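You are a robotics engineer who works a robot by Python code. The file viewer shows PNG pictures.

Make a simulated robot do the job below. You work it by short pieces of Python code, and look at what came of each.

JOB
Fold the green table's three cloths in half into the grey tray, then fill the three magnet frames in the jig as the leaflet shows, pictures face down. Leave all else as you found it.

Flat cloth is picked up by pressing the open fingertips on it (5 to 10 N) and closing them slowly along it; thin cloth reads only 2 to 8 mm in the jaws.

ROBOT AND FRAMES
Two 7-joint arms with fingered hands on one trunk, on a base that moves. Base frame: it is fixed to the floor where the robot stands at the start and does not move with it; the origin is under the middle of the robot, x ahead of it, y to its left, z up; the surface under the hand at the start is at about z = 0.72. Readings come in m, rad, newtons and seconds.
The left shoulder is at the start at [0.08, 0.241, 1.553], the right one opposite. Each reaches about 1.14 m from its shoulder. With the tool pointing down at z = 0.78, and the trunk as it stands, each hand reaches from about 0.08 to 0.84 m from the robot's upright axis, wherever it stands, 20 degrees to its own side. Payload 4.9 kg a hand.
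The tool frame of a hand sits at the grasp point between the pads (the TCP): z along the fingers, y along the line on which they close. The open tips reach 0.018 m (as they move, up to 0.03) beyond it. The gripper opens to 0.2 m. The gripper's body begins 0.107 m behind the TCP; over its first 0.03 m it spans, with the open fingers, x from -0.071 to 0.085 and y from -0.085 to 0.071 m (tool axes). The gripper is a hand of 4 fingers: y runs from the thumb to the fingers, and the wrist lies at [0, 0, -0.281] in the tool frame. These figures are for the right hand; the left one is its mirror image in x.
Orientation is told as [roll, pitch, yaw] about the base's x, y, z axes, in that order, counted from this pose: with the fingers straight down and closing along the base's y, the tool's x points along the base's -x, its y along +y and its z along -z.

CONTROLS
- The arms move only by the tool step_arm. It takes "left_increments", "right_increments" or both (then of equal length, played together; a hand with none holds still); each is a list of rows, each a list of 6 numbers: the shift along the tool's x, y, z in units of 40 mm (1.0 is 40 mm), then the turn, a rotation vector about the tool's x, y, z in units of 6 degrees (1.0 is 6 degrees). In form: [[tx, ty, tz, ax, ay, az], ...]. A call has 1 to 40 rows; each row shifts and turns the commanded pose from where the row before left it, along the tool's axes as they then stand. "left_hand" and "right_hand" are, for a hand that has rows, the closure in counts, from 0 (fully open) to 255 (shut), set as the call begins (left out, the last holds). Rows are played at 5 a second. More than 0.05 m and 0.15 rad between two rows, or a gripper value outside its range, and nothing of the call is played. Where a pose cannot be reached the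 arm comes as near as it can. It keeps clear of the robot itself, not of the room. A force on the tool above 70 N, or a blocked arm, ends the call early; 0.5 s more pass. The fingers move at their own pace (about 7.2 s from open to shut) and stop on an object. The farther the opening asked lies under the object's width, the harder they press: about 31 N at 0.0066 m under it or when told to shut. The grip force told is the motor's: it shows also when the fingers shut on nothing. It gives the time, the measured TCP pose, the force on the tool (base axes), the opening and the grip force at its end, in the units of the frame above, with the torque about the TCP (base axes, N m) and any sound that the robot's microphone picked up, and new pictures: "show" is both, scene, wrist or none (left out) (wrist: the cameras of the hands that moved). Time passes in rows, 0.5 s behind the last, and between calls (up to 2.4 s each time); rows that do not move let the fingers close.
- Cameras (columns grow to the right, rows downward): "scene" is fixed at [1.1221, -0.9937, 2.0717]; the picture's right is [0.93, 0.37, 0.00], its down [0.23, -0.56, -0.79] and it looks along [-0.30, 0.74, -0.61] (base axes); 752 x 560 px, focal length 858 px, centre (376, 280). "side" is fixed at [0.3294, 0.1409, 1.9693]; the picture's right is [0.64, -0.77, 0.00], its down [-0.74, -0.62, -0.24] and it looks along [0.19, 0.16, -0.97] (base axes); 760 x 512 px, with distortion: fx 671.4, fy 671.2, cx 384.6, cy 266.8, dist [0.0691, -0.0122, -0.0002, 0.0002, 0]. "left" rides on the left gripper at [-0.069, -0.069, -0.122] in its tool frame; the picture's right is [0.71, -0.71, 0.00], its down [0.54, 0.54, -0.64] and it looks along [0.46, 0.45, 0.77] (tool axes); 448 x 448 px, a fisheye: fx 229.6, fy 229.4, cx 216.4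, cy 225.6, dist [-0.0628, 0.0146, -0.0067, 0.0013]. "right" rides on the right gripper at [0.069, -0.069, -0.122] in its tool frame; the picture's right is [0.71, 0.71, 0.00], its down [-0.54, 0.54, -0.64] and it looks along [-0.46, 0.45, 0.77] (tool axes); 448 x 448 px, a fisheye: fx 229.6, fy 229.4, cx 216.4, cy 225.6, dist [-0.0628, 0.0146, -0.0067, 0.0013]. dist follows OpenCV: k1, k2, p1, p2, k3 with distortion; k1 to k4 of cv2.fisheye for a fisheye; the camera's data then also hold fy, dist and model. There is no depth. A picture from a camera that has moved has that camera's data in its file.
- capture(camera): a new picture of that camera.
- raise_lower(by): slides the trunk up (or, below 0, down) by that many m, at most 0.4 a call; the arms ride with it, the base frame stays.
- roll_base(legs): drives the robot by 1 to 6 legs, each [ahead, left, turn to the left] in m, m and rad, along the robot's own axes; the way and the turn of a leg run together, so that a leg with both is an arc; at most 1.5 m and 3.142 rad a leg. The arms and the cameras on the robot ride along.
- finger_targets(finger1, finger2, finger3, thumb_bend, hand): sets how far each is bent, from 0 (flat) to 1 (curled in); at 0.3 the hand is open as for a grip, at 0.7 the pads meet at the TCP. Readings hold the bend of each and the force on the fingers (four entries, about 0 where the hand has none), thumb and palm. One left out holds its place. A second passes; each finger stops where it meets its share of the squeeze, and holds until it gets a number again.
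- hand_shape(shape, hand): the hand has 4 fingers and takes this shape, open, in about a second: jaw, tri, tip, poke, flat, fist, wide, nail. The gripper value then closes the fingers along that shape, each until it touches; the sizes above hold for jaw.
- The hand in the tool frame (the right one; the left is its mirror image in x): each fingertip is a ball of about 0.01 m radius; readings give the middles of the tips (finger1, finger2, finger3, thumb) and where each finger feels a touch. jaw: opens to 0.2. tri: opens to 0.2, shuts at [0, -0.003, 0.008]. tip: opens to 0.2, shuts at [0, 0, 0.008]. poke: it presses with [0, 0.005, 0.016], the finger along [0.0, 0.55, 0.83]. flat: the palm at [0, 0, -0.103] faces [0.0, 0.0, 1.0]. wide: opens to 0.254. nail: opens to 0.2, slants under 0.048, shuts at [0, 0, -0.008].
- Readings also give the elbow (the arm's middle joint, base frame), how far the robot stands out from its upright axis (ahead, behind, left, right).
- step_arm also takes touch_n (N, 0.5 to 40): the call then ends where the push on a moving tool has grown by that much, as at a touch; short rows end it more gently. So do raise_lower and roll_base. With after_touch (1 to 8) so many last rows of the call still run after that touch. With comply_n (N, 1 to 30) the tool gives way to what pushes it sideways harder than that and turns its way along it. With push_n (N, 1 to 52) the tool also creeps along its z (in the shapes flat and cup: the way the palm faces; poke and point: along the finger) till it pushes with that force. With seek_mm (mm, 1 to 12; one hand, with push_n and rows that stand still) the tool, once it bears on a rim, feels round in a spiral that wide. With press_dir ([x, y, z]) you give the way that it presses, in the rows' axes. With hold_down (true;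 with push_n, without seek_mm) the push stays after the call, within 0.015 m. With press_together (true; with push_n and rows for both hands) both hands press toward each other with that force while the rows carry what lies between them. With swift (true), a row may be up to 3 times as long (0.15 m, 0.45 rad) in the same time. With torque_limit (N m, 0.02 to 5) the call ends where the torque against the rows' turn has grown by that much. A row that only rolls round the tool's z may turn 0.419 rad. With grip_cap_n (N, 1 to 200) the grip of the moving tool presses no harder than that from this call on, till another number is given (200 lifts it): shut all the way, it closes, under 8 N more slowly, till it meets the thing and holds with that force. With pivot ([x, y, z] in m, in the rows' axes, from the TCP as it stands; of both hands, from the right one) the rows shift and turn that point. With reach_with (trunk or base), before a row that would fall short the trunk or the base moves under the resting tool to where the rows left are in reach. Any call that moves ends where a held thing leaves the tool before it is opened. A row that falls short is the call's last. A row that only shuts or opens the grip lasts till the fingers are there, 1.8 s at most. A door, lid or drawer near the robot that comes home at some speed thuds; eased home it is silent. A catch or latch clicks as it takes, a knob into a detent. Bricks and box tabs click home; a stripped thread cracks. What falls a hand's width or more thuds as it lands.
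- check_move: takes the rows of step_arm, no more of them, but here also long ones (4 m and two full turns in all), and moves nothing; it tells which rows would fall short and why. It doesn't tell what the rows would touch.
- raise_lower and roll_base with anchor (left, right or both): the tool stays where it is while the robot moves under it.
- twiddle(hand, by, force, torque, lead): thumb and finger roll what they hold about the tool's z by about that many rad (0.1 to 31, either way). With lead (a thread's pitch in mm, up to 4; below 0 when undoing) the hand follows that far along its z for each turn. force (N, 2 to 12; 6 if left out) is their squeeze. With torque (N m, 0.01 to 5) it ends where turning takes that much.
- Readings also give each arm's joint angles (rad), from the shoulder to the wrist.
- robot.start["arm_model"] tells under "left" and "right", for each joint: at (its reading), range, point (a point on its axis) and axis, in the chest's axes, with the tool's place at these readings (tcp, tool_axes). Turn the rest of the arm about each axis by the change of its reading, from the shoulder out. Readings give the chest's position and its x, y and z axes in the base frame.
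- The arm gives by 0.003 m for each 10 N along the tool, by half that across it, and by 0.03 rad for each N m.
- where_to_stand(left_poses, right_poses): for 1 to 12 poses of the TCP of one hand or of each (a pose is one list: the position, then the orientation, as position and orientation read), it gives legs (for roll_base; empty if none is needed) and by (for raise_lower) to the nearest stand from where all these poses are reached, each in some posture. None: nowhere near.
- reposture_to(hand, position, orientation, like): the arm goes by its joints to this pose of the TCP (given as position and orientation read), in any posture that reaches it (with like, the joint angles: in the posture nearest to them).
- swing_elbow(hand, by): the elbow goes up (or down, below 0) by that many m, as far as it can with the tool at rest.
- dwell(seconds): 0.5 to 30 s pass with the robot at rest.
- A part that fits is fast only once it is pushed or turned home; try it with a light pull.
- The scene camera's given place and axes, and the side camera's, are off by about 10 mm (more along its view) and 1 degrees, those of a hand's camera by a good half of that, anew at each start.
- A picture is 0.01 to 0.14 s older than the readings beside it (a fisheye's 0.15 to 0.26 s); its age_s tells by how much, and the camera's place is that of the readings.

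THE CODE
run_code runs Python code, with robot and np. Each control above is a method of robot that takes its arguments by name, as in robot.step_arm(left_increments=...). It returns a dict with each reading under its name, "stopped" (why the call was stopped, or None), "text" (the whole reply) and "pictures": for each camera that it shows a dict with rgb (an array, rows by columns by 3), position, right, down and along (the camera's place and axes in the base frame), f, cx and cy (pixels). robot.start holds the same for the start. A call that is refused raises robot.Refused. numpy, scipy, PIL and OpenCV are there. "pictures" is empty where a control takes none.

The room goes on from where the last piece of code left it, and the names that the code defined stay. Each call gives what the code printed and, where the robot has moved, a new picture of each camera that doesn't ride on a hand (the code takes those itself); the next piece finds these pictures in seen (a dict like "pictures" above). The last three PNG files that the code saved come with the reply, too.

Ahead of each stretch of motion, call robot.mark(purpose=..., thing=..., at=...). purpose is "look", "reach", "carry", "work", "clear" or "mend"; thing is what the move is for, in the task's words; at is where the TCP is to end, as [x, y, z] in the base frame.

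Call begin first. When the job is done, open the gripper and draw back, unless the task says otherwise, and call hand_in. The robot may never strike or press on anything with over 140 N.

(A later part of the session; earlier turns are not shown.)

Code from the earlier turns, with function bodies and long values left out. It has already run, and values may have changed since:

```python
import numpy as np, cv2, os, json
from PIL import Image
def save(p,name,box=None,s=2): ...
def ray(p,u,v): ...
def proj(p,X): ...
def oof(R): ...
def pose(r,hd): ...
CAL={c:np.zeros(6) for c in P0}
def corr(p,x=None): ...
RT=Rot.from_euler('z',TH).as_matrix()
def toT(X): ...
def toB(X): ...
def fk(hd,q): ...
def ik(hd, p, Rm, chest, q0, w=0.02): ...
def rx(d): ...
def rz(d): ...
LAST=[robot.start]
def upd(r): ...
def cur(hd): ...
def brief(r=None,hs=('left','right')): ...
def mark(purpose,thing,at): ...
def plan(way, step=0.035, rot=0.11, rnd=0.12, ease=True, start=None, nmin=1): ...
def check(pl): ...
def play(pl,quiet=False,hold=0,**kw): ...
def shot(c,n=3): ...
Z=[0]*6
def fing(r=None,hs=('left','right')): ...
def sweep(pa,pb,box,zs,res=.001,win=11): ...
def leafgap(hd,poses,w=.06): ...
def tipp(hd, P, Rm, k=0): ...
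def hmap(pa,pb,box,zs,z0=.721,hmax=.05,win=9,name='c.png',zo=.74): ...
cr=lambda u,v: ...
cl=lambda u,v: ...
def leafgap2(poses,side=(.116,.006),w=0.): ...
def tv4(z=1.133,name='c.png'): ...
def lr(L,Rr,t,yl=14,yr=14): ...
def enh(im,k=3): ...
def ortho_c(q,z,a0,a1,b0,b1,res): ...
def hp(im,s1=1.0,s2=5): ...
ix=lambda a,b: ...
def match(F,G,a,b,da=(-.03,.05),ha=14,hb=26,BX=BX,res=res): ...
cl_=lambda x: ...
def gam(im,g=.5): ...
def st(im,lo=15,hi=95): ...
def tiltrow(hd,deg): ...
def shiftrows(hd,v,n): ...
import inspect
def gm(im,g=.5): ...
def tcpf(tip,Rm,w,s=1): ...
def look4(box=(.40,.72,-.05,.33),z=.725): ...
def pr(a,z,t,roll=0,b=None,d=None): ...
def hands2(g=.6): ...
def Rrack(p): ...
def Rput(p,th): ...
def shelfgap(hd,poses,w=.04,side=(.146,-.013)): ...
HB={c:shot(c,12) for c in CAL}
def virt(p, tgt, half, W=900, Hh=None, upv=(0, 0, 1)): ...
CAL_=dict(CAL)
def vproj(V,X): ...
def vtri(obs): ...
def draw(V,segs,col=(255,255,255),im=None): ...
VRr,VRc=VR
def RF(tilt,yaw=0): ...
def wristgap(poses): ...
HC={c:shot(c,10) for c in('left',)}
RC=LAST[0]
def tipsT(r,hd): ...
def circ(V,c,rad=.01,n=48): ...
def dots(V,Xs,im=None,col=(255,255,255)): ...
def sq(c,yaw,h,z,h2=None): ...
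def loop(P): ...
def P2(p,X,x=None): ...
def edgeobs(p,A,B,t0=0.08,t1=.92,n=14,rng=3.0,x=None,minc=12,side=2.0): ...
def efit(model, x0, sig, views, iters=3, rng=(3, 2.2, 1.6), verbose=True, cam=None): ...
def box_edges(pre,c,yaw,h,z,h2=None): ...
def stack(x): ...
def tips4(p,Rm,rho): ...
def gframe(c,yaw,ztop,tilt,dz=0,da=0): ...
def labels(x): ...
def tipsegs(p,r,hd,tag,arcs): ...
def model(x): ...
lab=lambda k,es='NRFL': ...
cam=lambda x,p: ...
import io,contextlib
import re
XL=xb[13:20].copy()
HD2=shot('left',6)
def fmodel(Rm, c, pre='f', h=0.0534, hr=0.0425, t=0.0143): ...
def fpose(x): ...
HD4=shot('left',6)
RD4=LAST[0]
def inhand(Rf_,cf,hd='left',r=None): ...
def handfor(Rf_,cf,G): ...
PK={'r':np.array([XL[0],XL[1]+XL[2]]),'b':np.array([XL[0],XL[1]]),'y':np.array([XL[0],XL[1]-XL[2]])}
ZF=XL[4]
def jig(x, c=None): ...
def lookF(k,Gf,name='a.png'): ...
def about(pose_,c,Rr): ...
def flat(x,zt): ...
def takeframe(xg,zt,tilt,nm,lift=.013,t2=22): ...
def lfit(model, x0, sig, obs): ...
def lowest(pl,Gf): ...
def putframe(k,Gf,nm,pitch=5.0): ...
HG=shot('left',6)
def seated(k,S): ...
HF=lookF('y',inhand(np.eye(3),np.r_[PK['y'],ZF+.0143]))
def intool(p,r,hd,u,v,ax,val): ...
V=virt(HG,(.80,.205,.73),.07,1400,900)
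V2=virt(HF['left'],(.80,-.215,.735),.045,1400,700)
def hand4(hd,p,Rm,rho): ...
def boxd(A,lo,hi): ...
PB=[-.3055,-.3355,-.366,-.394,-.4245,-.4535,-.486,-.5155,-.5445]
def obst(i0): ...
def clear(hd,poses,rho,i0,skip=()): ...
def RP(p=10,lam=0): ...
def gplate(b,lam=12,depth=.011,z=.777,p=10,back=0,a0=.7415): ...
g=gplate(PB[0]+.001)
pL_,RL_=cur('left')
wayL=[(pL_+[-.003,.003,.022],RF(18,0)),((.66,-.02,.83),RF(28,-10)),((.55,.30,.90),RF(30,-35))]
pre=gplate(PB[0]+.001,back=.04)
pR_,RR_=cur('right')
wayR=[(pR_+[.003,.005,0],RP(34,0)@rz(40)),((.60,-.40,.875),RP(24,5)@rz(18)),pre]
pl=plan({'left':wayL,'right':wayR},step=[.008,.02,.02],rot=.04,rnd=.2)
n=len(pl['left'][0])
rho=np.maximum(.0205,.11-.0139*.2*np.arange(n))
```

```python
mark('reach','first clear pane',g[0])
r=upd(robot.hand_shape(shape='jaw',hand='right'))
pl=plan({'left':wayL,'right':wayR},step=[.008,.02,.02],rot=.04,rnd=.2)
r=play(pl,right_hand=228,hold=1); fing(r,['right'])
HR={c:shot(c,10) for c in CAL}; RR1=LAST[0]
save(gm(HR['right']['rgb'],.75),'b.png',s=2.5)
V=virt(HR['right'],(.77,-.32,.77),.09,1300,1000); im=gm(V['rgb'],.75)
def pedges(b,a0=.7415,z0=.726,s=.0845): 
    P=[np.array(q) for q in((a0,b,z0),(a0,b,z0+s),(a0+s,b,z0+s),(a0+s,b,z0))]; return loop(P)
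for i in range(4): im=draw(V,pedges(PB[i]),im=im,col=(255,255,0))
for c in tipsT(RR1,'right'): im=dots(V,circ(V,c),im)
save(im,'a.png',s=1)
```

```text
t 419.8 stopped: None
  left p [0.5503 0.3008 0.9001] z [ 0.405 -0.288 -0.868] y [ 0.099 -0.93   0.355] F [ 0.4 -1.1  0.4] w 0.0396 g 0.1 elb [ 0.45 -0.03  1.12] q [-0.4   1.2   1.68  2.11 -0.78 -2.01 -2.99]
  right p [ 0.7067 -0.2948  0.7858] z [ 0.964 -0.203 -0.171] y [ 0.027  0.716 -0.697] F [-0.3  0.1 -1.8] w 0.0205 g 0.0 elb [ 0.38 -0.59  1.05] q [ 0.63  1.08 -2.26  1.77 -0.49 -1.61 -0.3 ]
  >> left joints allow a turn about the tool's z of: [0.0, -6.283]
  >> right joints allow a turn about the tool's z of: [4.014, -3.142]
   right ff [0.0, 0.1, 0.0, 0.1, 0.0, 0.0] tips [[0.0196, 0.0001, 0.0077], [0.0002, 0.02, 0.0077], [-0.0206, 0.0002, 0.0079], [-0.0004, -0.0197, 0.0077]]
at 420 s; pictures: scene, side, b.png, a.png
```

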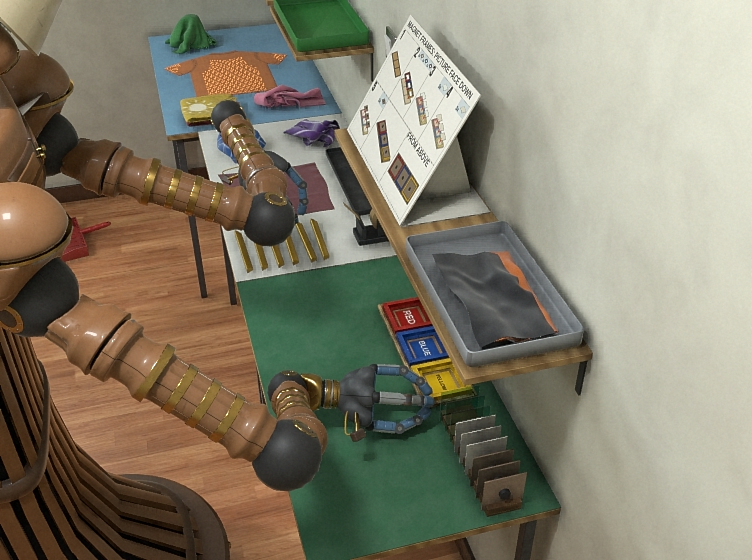

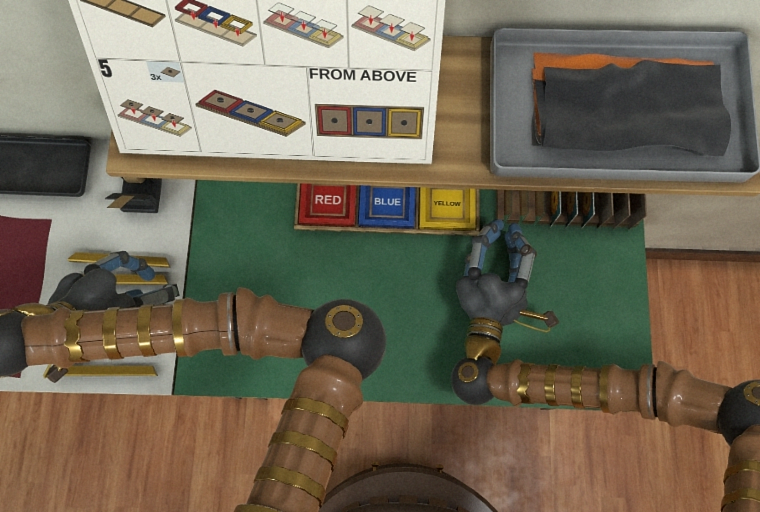

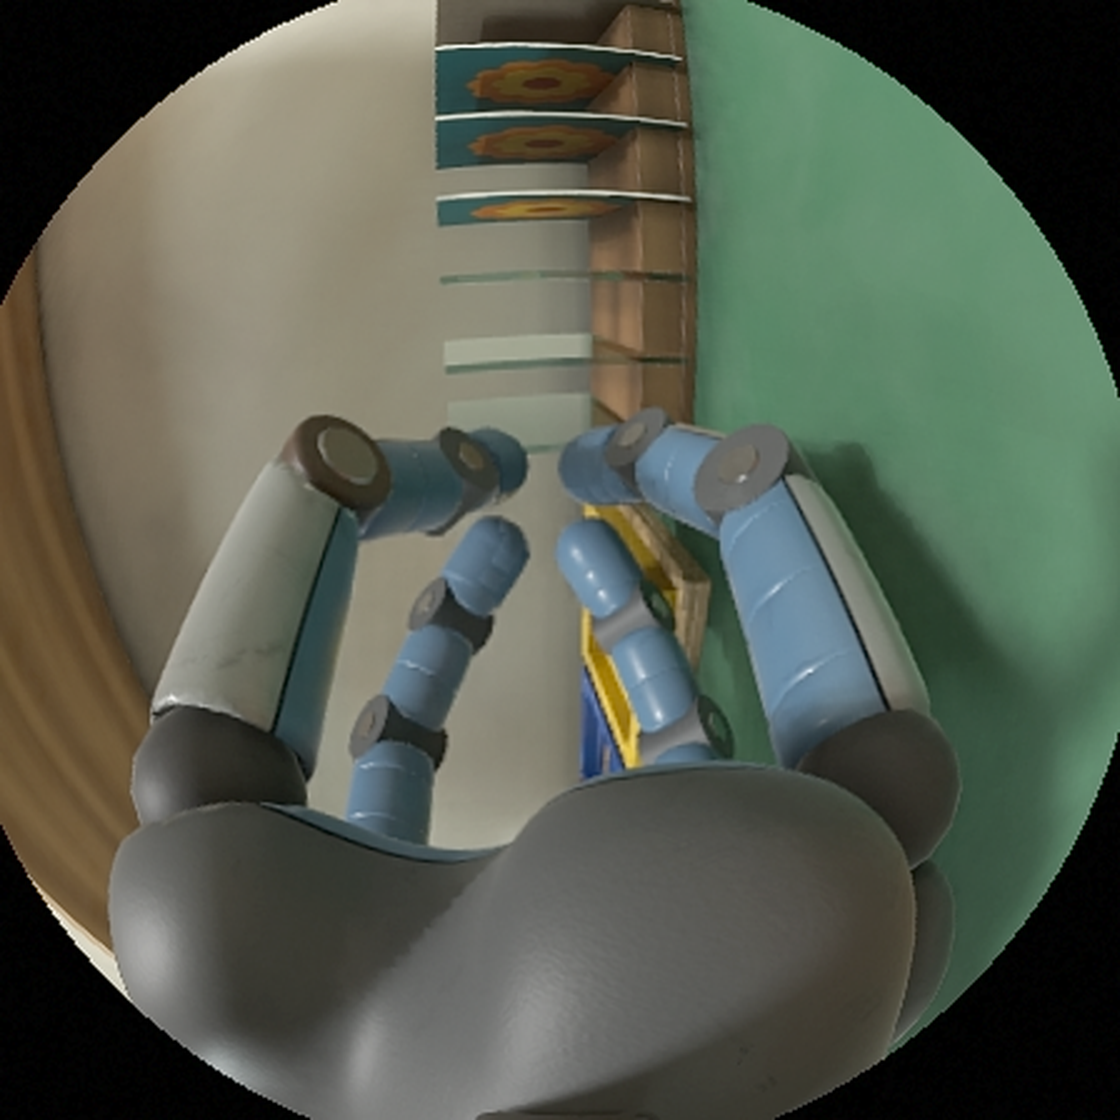

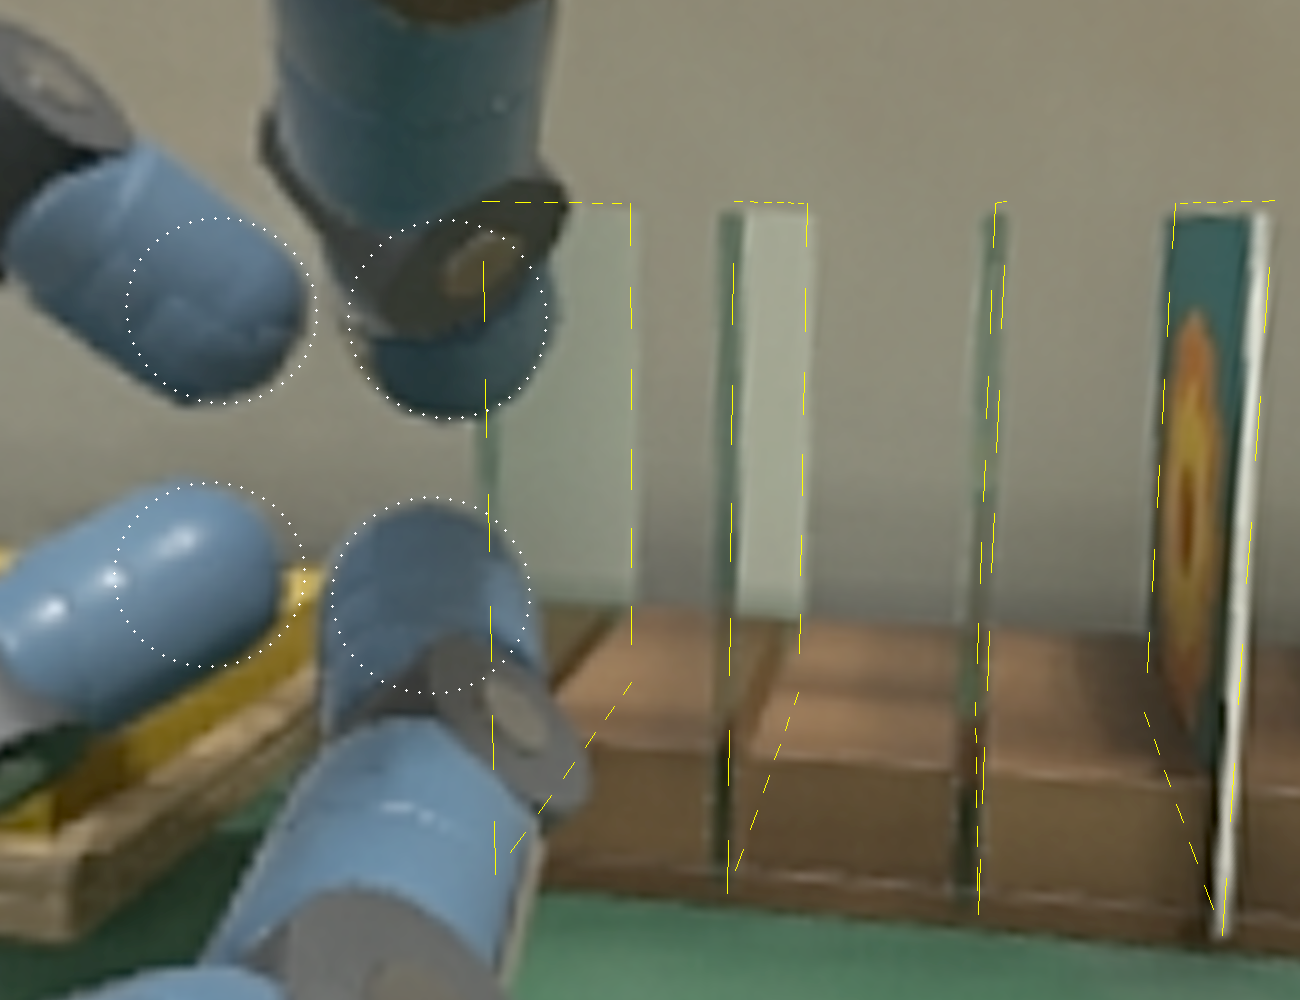

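```python
def platebox(pre,Rm,c,s=.0845,t=.002):
    # plate axes: x across (hinge direction), y normal, z from near edge to far edge is given by Rm columns (u,n,v)
    M={}
    for f,sn in(('+',1),('-',-1)):
        P=[c+Rm@np.array([su*s/2,sn*t/2,sv*s/2]) for su,sv in((-1,-1),(1,-1),(1,1),(-1,1))]
        for i,k in enumerate('NTFB'): M[pre+k+f]=(P[i],P[(i+1)%4])     # N: bottom->top, T: near->far, F: top->bottom, B: far->near
    return M
RS=np.array([[0,0,1],[0,1,0],[1,0,0]],float).T   # u=+z, n=+b, v=+a
RS=np.stack([[0,0,1],[0,1,0],[1,0,0]],1).astype(float)
def rackm(x):
    s,z0,t=x[:3]; M={}
    for i in range(9):
        a0,b,ln=x[3+3*i:6+3*i]; Rm=rx(-ln)@RS
        M.update(platebox('p%d'%i,Rm,np.array([a0+s/2,b,z0])+Rm[:,0]*s/2,s,t))
    return M
MT2,ET2=tipsegs(HR['right'],RR1,'right','td',[.45]*4)
FS={}
for k in 'rby': FS.update(fmodel(np.eye(3),np.r_[PK[k]+[.0007,0],ZF+.0143],pre=k+'f'))
def model2(x): M=rackm(x[:30]); M.update(MT2); M.update(FS); return M
e1=[]
for i in (3,4,5): e1+=[(f'p{i}N-',.25,.9),(f'p{i}N+',.25,.9),(f'p{i}T+',.1,.9)]
e1+=[('p3F+',.05,.6),('p4F+',.05,.6),('p1N+',.35,.9),('p1F-',.05,.7),('p1T-',.1,.9),('p2N+',.45,.9),('p2N-',.45,.9),('p0F-',.05,.7),('p0T-',.5,.9),('p0N+',.52,.62)]
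e2=[]
for i in (3,4,5): e2+=[(f'p{i}T+',.4,.9),(f'p{i}N+',.5,.9),(f'p{i}F-',.05,.3)]
for i in (6,7,8): e2+=[(f'p{i}N+',.5,.9)]
e2+=[('p0T+',.1,.9),('p0N+',.7,.95),('p6F-',.05,.5),('p8N-',.7,.95)]
e3=[('p8T+',.75,.95),('p8F-',.05,.7),('p8N-',.1,.6),('p7F-',.05,.35),('p6F-',.05,.35),('p5F-',.05,.35),('p4F-',.05,.3),('p3F-',.05,.3),('p6T+',.1,.7),('p3T+',.1,.9),('p6N-',.1,.6),('p7N-',.1,.6)]
x0=np.r_[.0845,.7255,.002,np.array([[.7415,b,0] for b in PB]).ravel(),CAL['right']]
x0[3+3*6+1]+=.001; x0[3+3*7+1]+=.001
sig=np.r_[.001,.001,.0005,[.002,.002,1.5]*9,[.003]*3,[.006]*3]
cam2=lambda x,p: x[30:36] if p['name']=='right' else None
with contextlib.redirect_stdout(io.StringIO()) as f_: xr=efit(model2,x0,sig,[(HR['right'],e1+ET2),(HB['right'],e2),(HB['scene'],e3)],iters=4,rng=(3,2,1.5,1.3),cam=cam2)
print(re.sub(r"'td\d_\d+': \(\d+, (\S+), \S+\)",r"\1",f_.getvalue()))
print(xr[:3].round(4)); print(xr[3:30].reshape(9,3).round(4)); print((xr[30:]-x0[30:]).round(4))
old=CAL['right'].copy(); CAL['right']=xr[30:36].copy(); M=rackm(xr)
V=virt(HR['right'],(.77,-.36,.77),.13,1500,800); im=draw(V,[M[f'p{i}{e}'] for i in range(6) for e in('N+','N-','T+','F-')],im=gm(V['rgb'],.75),col=(255,255,0))
for c in tipsT(RR1,'right'): im=dots(V,circ(V,c),im)
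V2=virt(HB['right'],(.785,-.42,.76),.16,1500,700); im2=draw(V2,[M[f'p{i}{e}'] for i in range(9) for e in('N+','T+','F-')],im=gm(V2['rgb'],.75),col=(255,255,0))
Image.fromarray(np.vstack([im,im2])).save('a.png')
ch=toT(LAST[0]['chest position']); qL=np.array(LAST[0]['left_joint angles']); print(ch)
for tgt,Rm,like in [((.55,.33,.92),RF(50,20),[-.9,.6,1.2,2.2,-.3,-1.3,-1]),((.58,.36,.93),RF(65,30),[-.5,.3,.6,2.1,0,-.8,-.5]),((.55,.33,.90),RF(45,25),[-.7,.5,1.2,2.1,-.3,-1.3,-1])]:
    q,e,P=ik('left',np.array(tgt),Rm,ch,np.array(like,float)); print(q.round(2),round(e,4),'elb',P[3].round(2),'wr',P[5].round(2))
    print('  path',np.array([fk('left',qL+(q-qL)*t)[0]+ch for t in(.25,.5,.75)]).round(2).tolist())
```

```text
right {'p3N-': (10, 0.1, 0.11), 'p3N+': (10, 0.17, 0.11), 'p3T+': (12, -0.01, 0.23), 'p4N-': (10, -0.23, 0.54), 'p4N+': (10, -0.17, 0.54), 'p4T+': (12, 0.2, 0.26), 'p5N-': (10, -0.02, 0.52), 'p5N+': (10, 0.04, 0.52), 'p5T+': (12, -0.08, 0.28), 'p3F+': (8, 0.5, 0.08), 'p4F+': (8, -0.26, 0.33), 'p1N+': (7, -0.03, 0.21), 'p1F-': (10, 0.03, 0.13), 'p1T-': (12, -0.18, 0.47), 'p2N+': (7, 0.08, 0.19), 'p2N-': (7, -0.0, 0.19), 'p0F-': (10, -0.17, 0.14), 'p0T-': (5, -0.15, 0.27), 'p0N+': (3, -0.4, 0.21), -0.22, -0.9, -0.95, -0.31, 0.01, 0.35, -0.06, -0.14, -0.19, -1.0, -0.6, -1.16, -0.12, 0.04, -0.28, -0.96, 0.29, 0.05, -0.19, -0.54, -0.13, -0.32, -0.04, 0.57, 0.04, 0.17, 0.25, -0.08, -0.21, -0.2, -0.7, -0.9, -0.52}
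  right {'p3T+': (6, -0.17, 0.04), 'p3N+': (6, -0.21, 0.1), 'p3F-': (2, 0.7, 0.47), 'p4T+': (8, 0.2, 0.22), 'p4N+': (6, -0.14, 0.15), 'p4F-': (1, 0.95, 0.0), 'p5T+': (8, 0.18, 0.16), 'p5N+': (6, -0.12, 0.21), 'p5F-': (4, 0.58, 0.19), 'p6N+': (6, -0.07, 0.07), 'p7N+': (6, 0.03, 0.17), 'p8N+': (4, -0.11, 0.19), 'p0T+': (12, -0.09, 0.19), 'p0N+': (3, 0.3, 0.41), 'p6F-': (5, -0.48, 0.06), 'p8N-': (4, -0.1, 0.2)}
  scene {'p8T+': (4, 0.56, 0.03), 'p8F-': (10, 0.25, 0.16), 'p8N-': (8, 0.23, 0.31), 'p7F-': (4, -0.0, 0.18), 'p6F-': (3, -0.03, 0.2), 'p5F-': (4, -0.31, 0.14), 'p4F-': (4, -0.04, 0.27), 'p3F-': (4, -0.3, 0.1), 'p6T+': (9, -0.13, 0.08), 'p3T+': (12, 0.12, 0.13), 'p6N-': (8, 0.01, 0.23), 'p7N-': (8, -0.07, 0.25)}

[ 0.0839  0.7243 -0.0001]
[[ 0.7418 -0.3066 -0.0088]
 [ 0.7413 -0.3351 -0.1648]
 [ 0.7415 -0.3638  0.2043]
 [ 0.7459 -0.3907  1.167 ]
 [ 0.7451 -0.4198  0.0342]
 [ 0.7459 -0.4491 -0.1155]
 [ 0.7441 -0.4834 -1.2651]
 [ 0.7444 -0.514  -0.321 ]
 [ 0.7443 -0.5439  0.5706]]
[-0.0021 -0.0013  0.0084  0.0031  0.0114 -0.0032]
[-0.0243 -0.1481  1.284 ]
[-1.07  0.42  1.8   2.41  0.02 -1.53 -1.34] 0.0003 elb [ 0.17 -0.04  0.87] wr [0.35 0.26 1.1 ]
  path [[0.53, 0.3, 0.86], [0.52, 0.32, 0.84], [0.53, 0.33, 0.87]]
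[-0.34 -0.18  0.7   2.34 -0.12 -1.09 -0.55] 0.0001 elb [0.02 0.13 0.84] wr [0.36 0.23 1.05]
  path [[0.51, 0.45, 0.91], [0.52, 0.51, 0.96], [0.56, 0.47, 0.98]]
[-0.69 -0.05  1.11  2.37  0.03 -1.57 -0.75] 0.0003 elb [0.07 0.12 0.84] wr [0.37 0.25 1.1 ]
  path [[0.52, 0.37, 0.88], [0.52, 0.41, 0.89], [0.54, 0.39, 0.91]]
at 420 s; pictures: a.png
```

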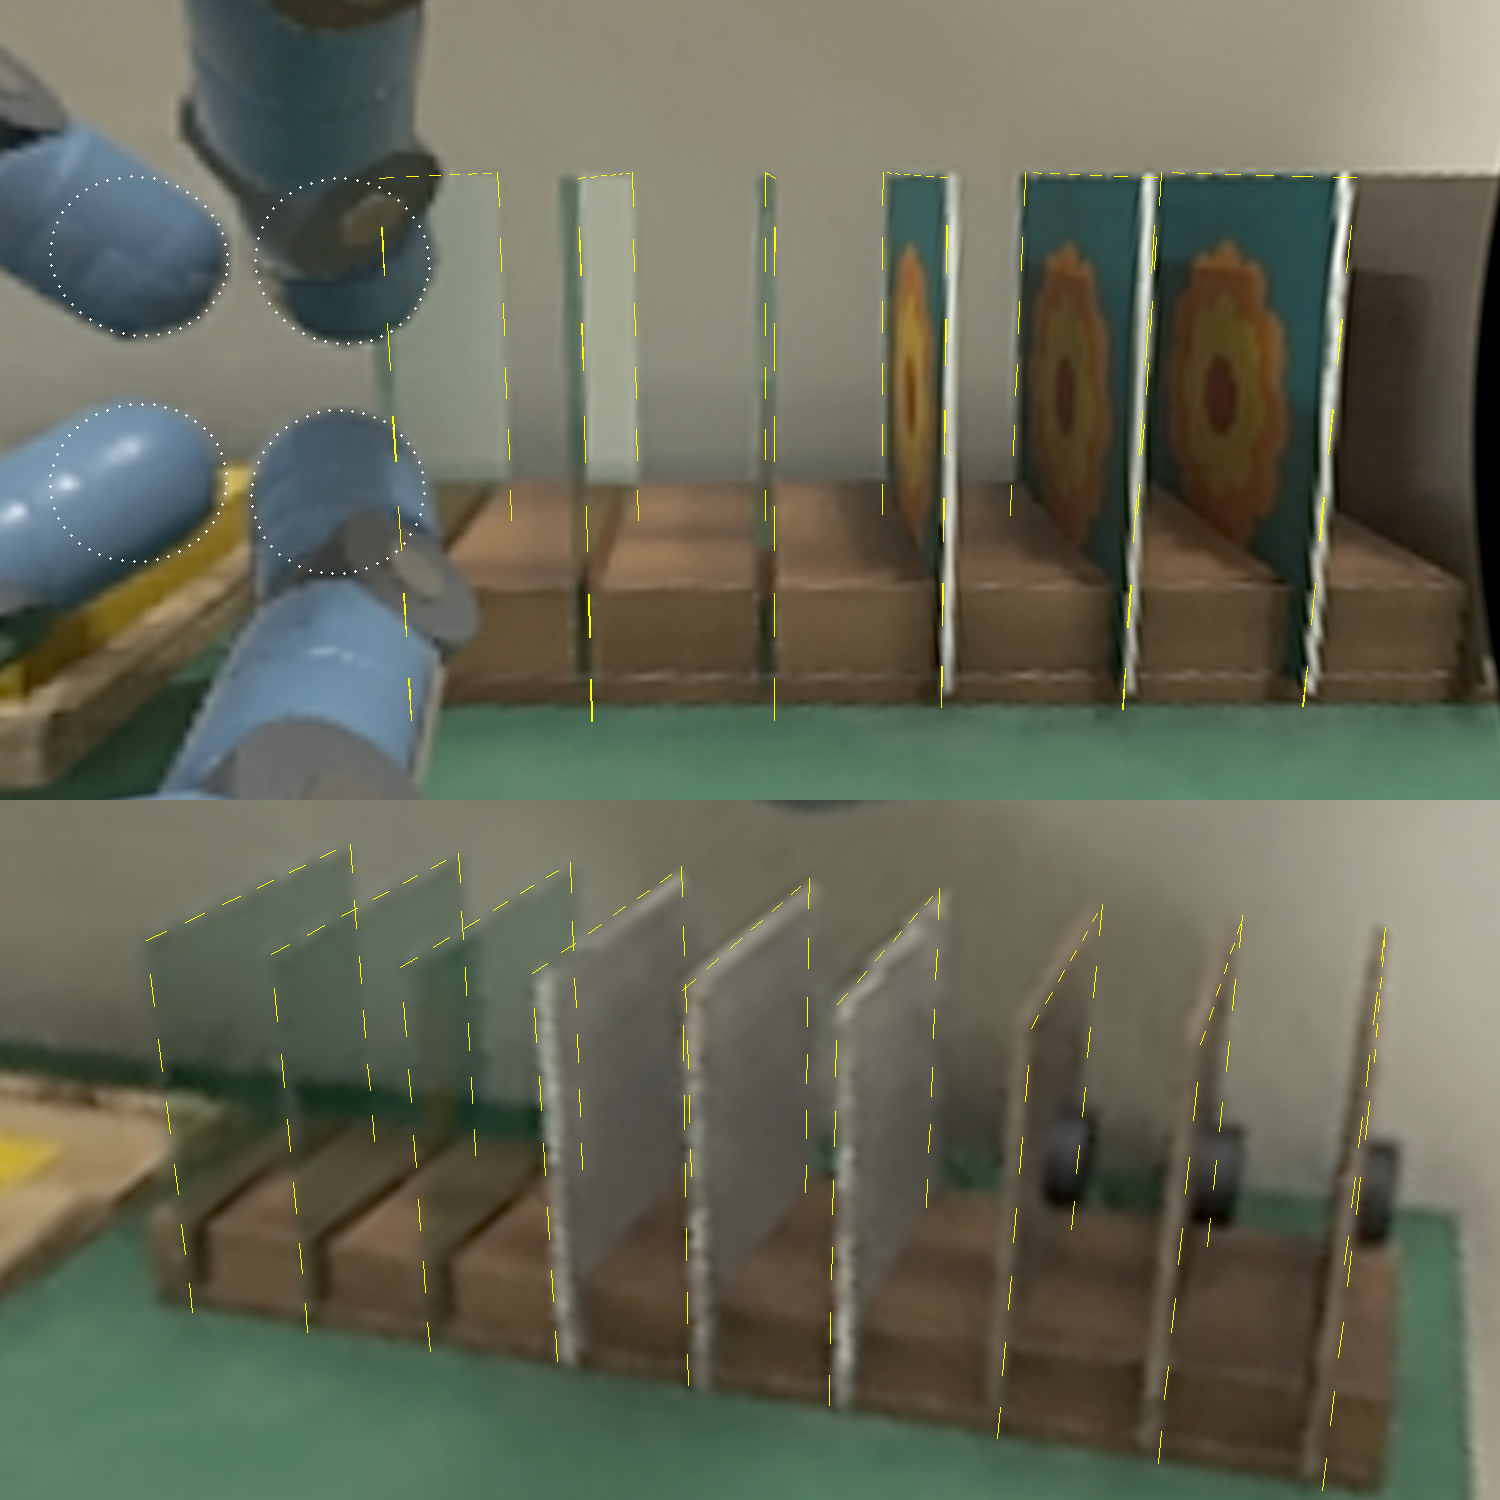

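```python
src=inspect.getsource(efit).replace('cam=None):','cam=None,extra=None):').replace('return np.r_[np.concatenate(out),(x-x0)/sig*.6]','return np.r_[np.concatenate(out),(x-x0)/sig*.6,extra(x) if extra else []]')
exec(src)
def raw(Vv,p,u,v,x=None):
    o,d=ray(Vv,u,v); return proj(corr(p,x),o+d)[0]
PTS=[]
for i,k,u,v in [(1,'nt',570,177),(1,'nb',580,680),(1,'ft',634,172),(2,'nt',765,175),(2,'nb',765,682),(3,'nt',953,173),(3,'nb',949,693),(3,'ft',886,172),(4,'nt',1148,172),(4,'nb',1131,695),(4,'ft',1026,173),(5,'nt',1346,172),(5,'nb',1311,695),(0,'ft',495,172),(0,'nm',386,375)]:
    PTS.append((HR['right'],i,k,raw(V,HR['right'],u,v)))
for i,k,u,v in [(0,'nt',150,142),(0,'ft',349,45),(1,'nt',278,155),(1,'ft',459,55),(2,'nt',412,168),(2,'ft',571,62),(3,'nt',545,175),(3,'nb',571,567),(3,'ft',685,75),(4,'nt',698,190),(4,'nb',703,590),(4,'ft',815,82),(5,'nt',846,205),(5,'nb',845,610),(5,'ft',945,93),(6,'nt',1020,232),(6,'nb',995,612),(6,'ft',1098,107),(7,'nt',1197,240),(7,'nb',1152,650),(7,'ft',1238,117),(8,'nb',1312,680),(8,'ft',1383,128)]:
    PTS.append((HB['right'],i,k,raw(V2,HB['right'],u,v)))
for i,k,u,v in [(8,'nt',716,630),(8,'ft',1045,510),(7,'nt',660,540),(7,'ft',982,422),(6,'nt',607,458),(6,'ft',922,340),(5,'nt',543,358),(5,'ft',865,243),(4,'nt',490,275),(4,'ft',803,165),(3,'nt',440,192),(3,'ft',752,85),(3,'nb',450,425),(5,'nb',553,590),(2,'nt',392,120),(2,'ft',702,18),(1,'nt',345,42)]:
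    PTS.append((HB['scene'],i,k,raw(VRc,HB['scene'],u,v,CAL_['scene'])))
def corner(x,i,k):
    s=x[[36,0,37][i//3]]; z0=x[1]; a0,b,ln=x[3+3*i:6+3*i]; up_=rx(-ln)@[0,0,1]
    return np.array([a0+(s if k[0]=='f' else 0),b,z0])+up_*s*{'t':1,'b':0,'m':.6}[k[1]]
def extra(x):
    o=[]
    for p,i,k,uv in PTS:
        e=P2(p,corner(x,i,k),x[30:36] if p['name']=='right' else None)[0]-uv
        if k[1]=='m': e=e*[0,1]
        o+=list(e*1.2)
    return np.array(o)
def model3(x): M=dict(MT2); M.update(labels(XL)); return M
x0=np.r_[.0845,.7255,.002,np.array([[.7425,b,0] for b in PB]).ravel(),(old+xr[30:36])/2,.0845,.0845]
sig=np.r_[.002,.001,.0005,[.003,.003,2]*9,[.005]*3,[.008]*3,.002,.002]
with contextlib.redirect_stdout(io.StringIO()) as f_: xr=efit(model3,x0,sig,[(HR['right'],ET2),(HB['right'],lab('y')+lab('b'))],iters=3,rng=(2.5,2,1.5),cam=cam2,extra=extra)
print(re.sub(r"'td\d_\d+': \(\d+, (\S+), \S+\)",r"\1",f_.getvalue()))
print('sizes',xr[[36,0,37]].round(4),'z0',xr[1].round(4)); print(xr[3:30].reshape(9,3).round(4)); print(xr[30:36].round(4),old); print((extra(xr)/1.2).round(1))
```

```text
right {-0.34, -1.03, -1.12, -0.52, -0.23, 0.19, -0.18, -0.27, -0.05, -1.25, -0.8, -1.33, -0.13, -0.06, -0.43, -1.17, 0.27, -0.01, -0.45, -0.75, -0.4, -0.59, -0.3, 0.3, 0.2, 0.41, 0.47, -0.01, -0.25, -0.28, -0.85, -1.06, -0.69}
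  right {'LyN': (11, 0.11, 0.09), 'LyR': (11, 0.23, 0.22), 'LyF': (12, 0.25, 0.2), 'LyL': (12, 0.2, 0.45), 'LbN': (12, 0.05, 0.13), 'LbR': (11, 0.14, 0.59), 'LbF': (12, 0.07, 0.11), 'LbL': (11, 0.08, 0.37)}

sizes [0.083 0.083 0.083] z0 0.7257
[[ 0.7431 -0.3047 -0.7872]
 [ 0.7445 -0.3332 -0.8216]
 [ 0.7448 -0.3631 -0.0735]
 [ 0.7449 -0.3928  1.2996]
 [ 0.7448 -0.422   0.8586]
 [ 0.7452 -0.4515  0.6398]
 [ 0.7442 -0.4849  0.1851]
 [ 0.7448 -0.5131 -0.5317]
 [ 0.7444 -0.5423 -0.7694]]
[-0.0037  0.0052 -0.0007 -0.0083  0.0142  0.0008] [-0.002   0.0069 -0.0066 -0.0074  0.0062  0.0004]
[-0.1 -0.1  3.6 -0.1  0.1  1.2  0.  -0.1  2.9 -0.   0.2  0.   0.7 -0.1 -0.3 -0.4  0.1 -1.1  0.2 -0.1 -0.6 -0.1 -0.1 -1.2 -0.2 -0.3  0.2  0.2  0.  -0.1  0.
 -0.1  0.1 -0.3 -0.2  0.2 -0.1 -0.1  0.   0.5 -0.1 -0.4  0.6  0.1 -0.   0.8 -0.3  0.2  1.1  0.6 -0.2  0.8  0.3  0.2  0.4  0.2 -0.1  0.8  0.1  0.3 -1.   0.2
  0.4 -2.5 -0.   0.2  0.3  0.1  0.1 -0.5 -0.   0.2 -0.1 -0.1 -0.1  0.   0.2 -0.  -0.8 -0.   0.4  0.1 -0.1  0.2 -0.  -0.3 -0.   0.2  0.7 -0.1 -0.5  0.2  0.5
 -0.1  0.2 -0.   0.3 -0.  -0.2 -0.1  0.4 -0.2  0.2 -0.6  0.4 -0.3 -0.2 -0.7  0.1 -0. ]
at 420 s; pictures: none, as the robot has not moved
```

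```python
CAL['right']=xr[30:36].copy()
XP=xr[3:30].reshape(9,3); PB=list(XP[:,1]+.051*np.sin(np.radians(XP[:,2]))); A0=.7445; SP=.083; print(np.round(PB,4))
def obst(i0):
    O={'table':((.401,-.574,0),(.893,.9,.721)),'jig':((.722,-.257,.7),(.847,.1,.731)),'frames':((.730,-.249,.7),(.839,.093,.7412)),'rack':((.748,-.556,.7),(.824,-.296,.739)),'shelf':((.674,-.6,1.106),(.9,.35,1.151)),'wall':((.893,-2,0),(1,2,3))}
    for i in range(i0,9): O['p%d'%i]=((A0,PB[i]-.001,.726),(A0+SP,PB[i]+.001,.809))
    return O
tg=np.array([.55,.35,.92]); Rt=RF(50,20)
mark('clear','left arm out of the right arm\'s way',tg)
try:
    r=upd(robot.reposture_to(hand='left',position=[float(v) for v in toB(tg)],orientation=[float(v) for v in oof(RT@Rt)],like=[-1.0,.42,1.7,2.35,0,-1.55,-1.3])); brief(r,['left'])
except robot.Refused as e: print('refused',e)
g=gplate(PB[0]+.0005,a0=A0); print(clear('right',[g],.02,0))
```

```text
[-0.3054 -0.3339 -0.3631 -0.3916 -0.4213 -0.451  -0.4847 -0.5136 -0.543 ]
t 422.3 stopped: None
  left p [0.5502 0.3498 0.9202] z [ 0.719  0.262 -0.644] y [ 0.67  -0.507  0.542] F [ 1.9 -0.1 -0.1] w 0.0396 g 0.1 elb [ 0.31 -0.12  0.98] q [-0.8   0.86  1.84  2.4  -0.09 -1.54 -1.86]
{'table': 0.0094, 'jig': 0.0078, 'frames': 0.0085, 'rack': 0.0101, 'p0': 0.0013, 'p1': 0.0005, 'p2': 0.0258}
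at 422 s; pictures: scene, side
```

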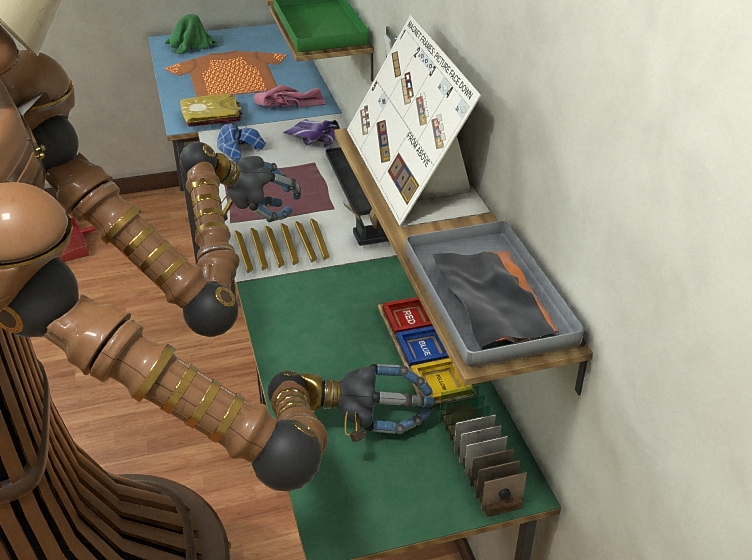

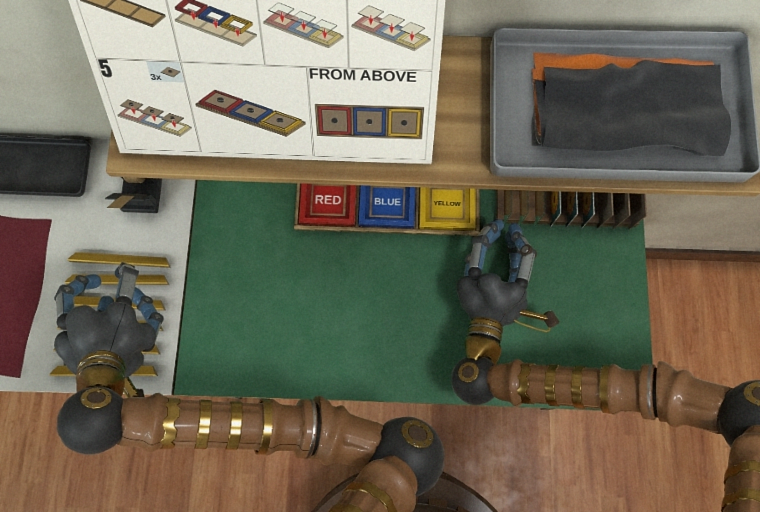

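```python
g=gplate(PB[0]+.0005,lam=14,depth=.0105,a0=A0); print(clear('right',[g],.02,0))
mark('reach','first clear pane',g[0])
pl=plan({'right':[(g[0]+[-.028,0,.002],g[1]),g]},step=.006,rot=.04,rnd=.05)
print(clear('right',pl['right'][1],.02,0))
r=play(pl); fing(r,['right']); print(tipsT(r,'right'))
def lookP(i,name='a.png'):
    H={c:shot(c,6) for c in('right','side')}
    V=virt(H['right'],(.765,PB[i]-.005,.772),.065,1000,900); im=gm(V['rgb'],.7)
    for j in range(i,min(9,i+2)): im=draw(V,pedges(PB[j],A0,.7257,SP),im=im,col=(255,255,0))
    V2=virt(H['side'],(.75,PB[i],.78),.05,600,900,upv=(1,0,0))
    Image.fromarray(np.hstack([im,gm(V2['rgb'],.6)])).save(name); return H
H=lookP(0)
```

```text
{'table': 0.0094, 'jig': 0.0072, 'frames': 0.0071, 'rack': 0.0105, 'p0': 0.0011, 'p1': 0.001, 'p2': 0.0275}
{'table': 0.0094, 'jig': 0.0072, 'frames': 0.0071, 'rack': 0.0105, 'p0': 0.0011, 'p1': 0.001, 'p2': 0.0275}
t 424.4 stopped: None
  right p [ 0.7476 -0.303   0.7786] z [ 0.957 -0.234 -0.174] y [ 0.048  0.716 -0.697] F [-1.   0.  -2.4] w 0.0205 g 0.0 elb [ 0.38 -0.58  1.05] q [ 0.6   1.07 -2.2   1.66 -0.46 -1.54 -0.29]
  >> right joints allow a turn about the tool's z of: [6.283, -3.142]
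   right ff [0.0, 0.1, 0.0, 0.1, 0.1, 0.1] tips [[0.0196, 0.0001, 0.0077], [0.0002, 0.02, 0.0077], [-0.0206, 0.0002, 0.0079], [-0.0004, -0.0197, 0.0077]]
[[ 0.7493 -0.3176  0.7635]
 [ 0.7558 -0.2906  0.7632]
 [ 0.761  -0.2912  0.7914]
 [ 0.7541 -0.3186  0.7913]]
at 424 s; pictures: scene, side, a.png
```

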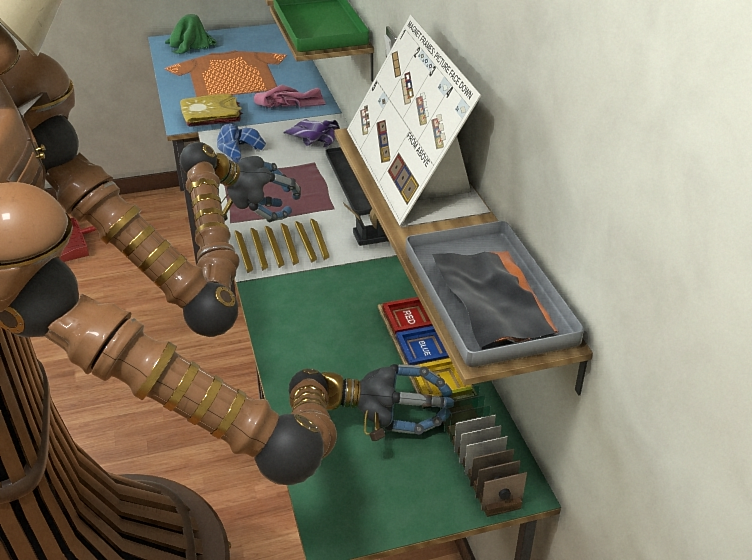

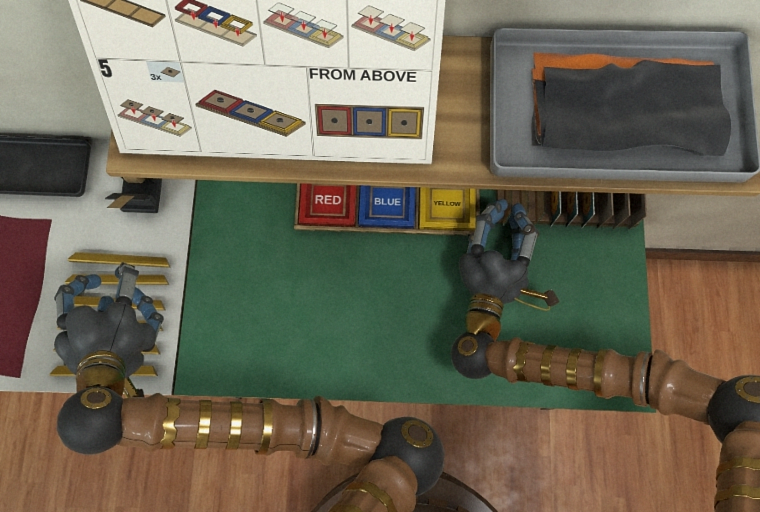

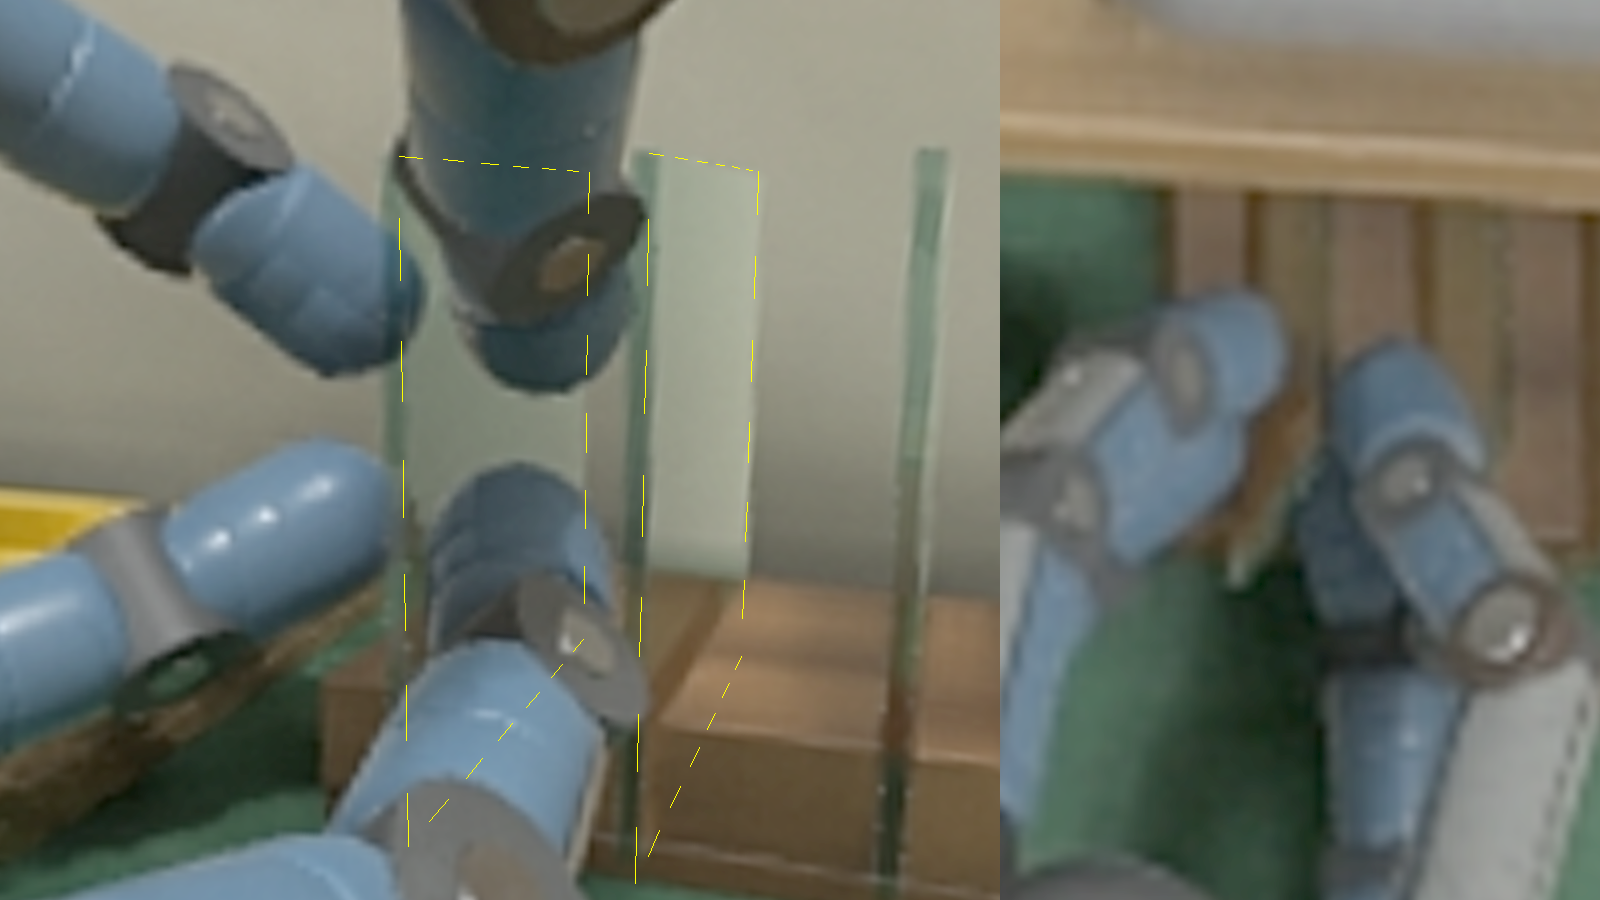

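```python
r=upd(robot.step_arm(right_increments=[Z]*4,right_hand=255,grip_cap_n=9)); brief(r,['right']); fing(r,['right']); print(r['right_touch']); print(tipsT(r,'right'))
H=lookP(0)
```

```text
t 426.2 stopped: None
  right p [ 0.7479 -0.3033  0.7785] z [ 0.957 -0.232 -0.174] y [ 0.047  0.717 -0.696] F [-0.2  0.1 -2.5] w 0.0058 g 9.1 elb [ 0.38 -0.58  1.05] q [ 0.6   1.07 -2.21  1.66 -0.46 -1.54 -0.29]
  >> right joints allow a turn about the tool's z of: [6.283, -3.142]
   right ff [7.5, 8.0, 9.2, 0.0, 8.5, 0.0] tips [[0.0133, 0.0002, 0.0076], [0.0002, 0.0127, 0.0085], [-0.0131, 0.0014, 0.0078], [0.0, -0.012, 0.0086]]
[[0.0082, 0.003, 0.0065], [0.0015, 0.0069, 0.0098], [-0.0084, -0.002, 0.0121], [-0.0032, -0.0068, 0.0073]]
[[ 0.7514 -0.3136  0.7678]
 [ 0.7566 -0.2963  0.768 ]
 [ 0.7592 -0.2954  0.7853]
 [ 0.7555 -0.3138  0.7854]]
at 426 s; pictures: scene, side, a.png
```

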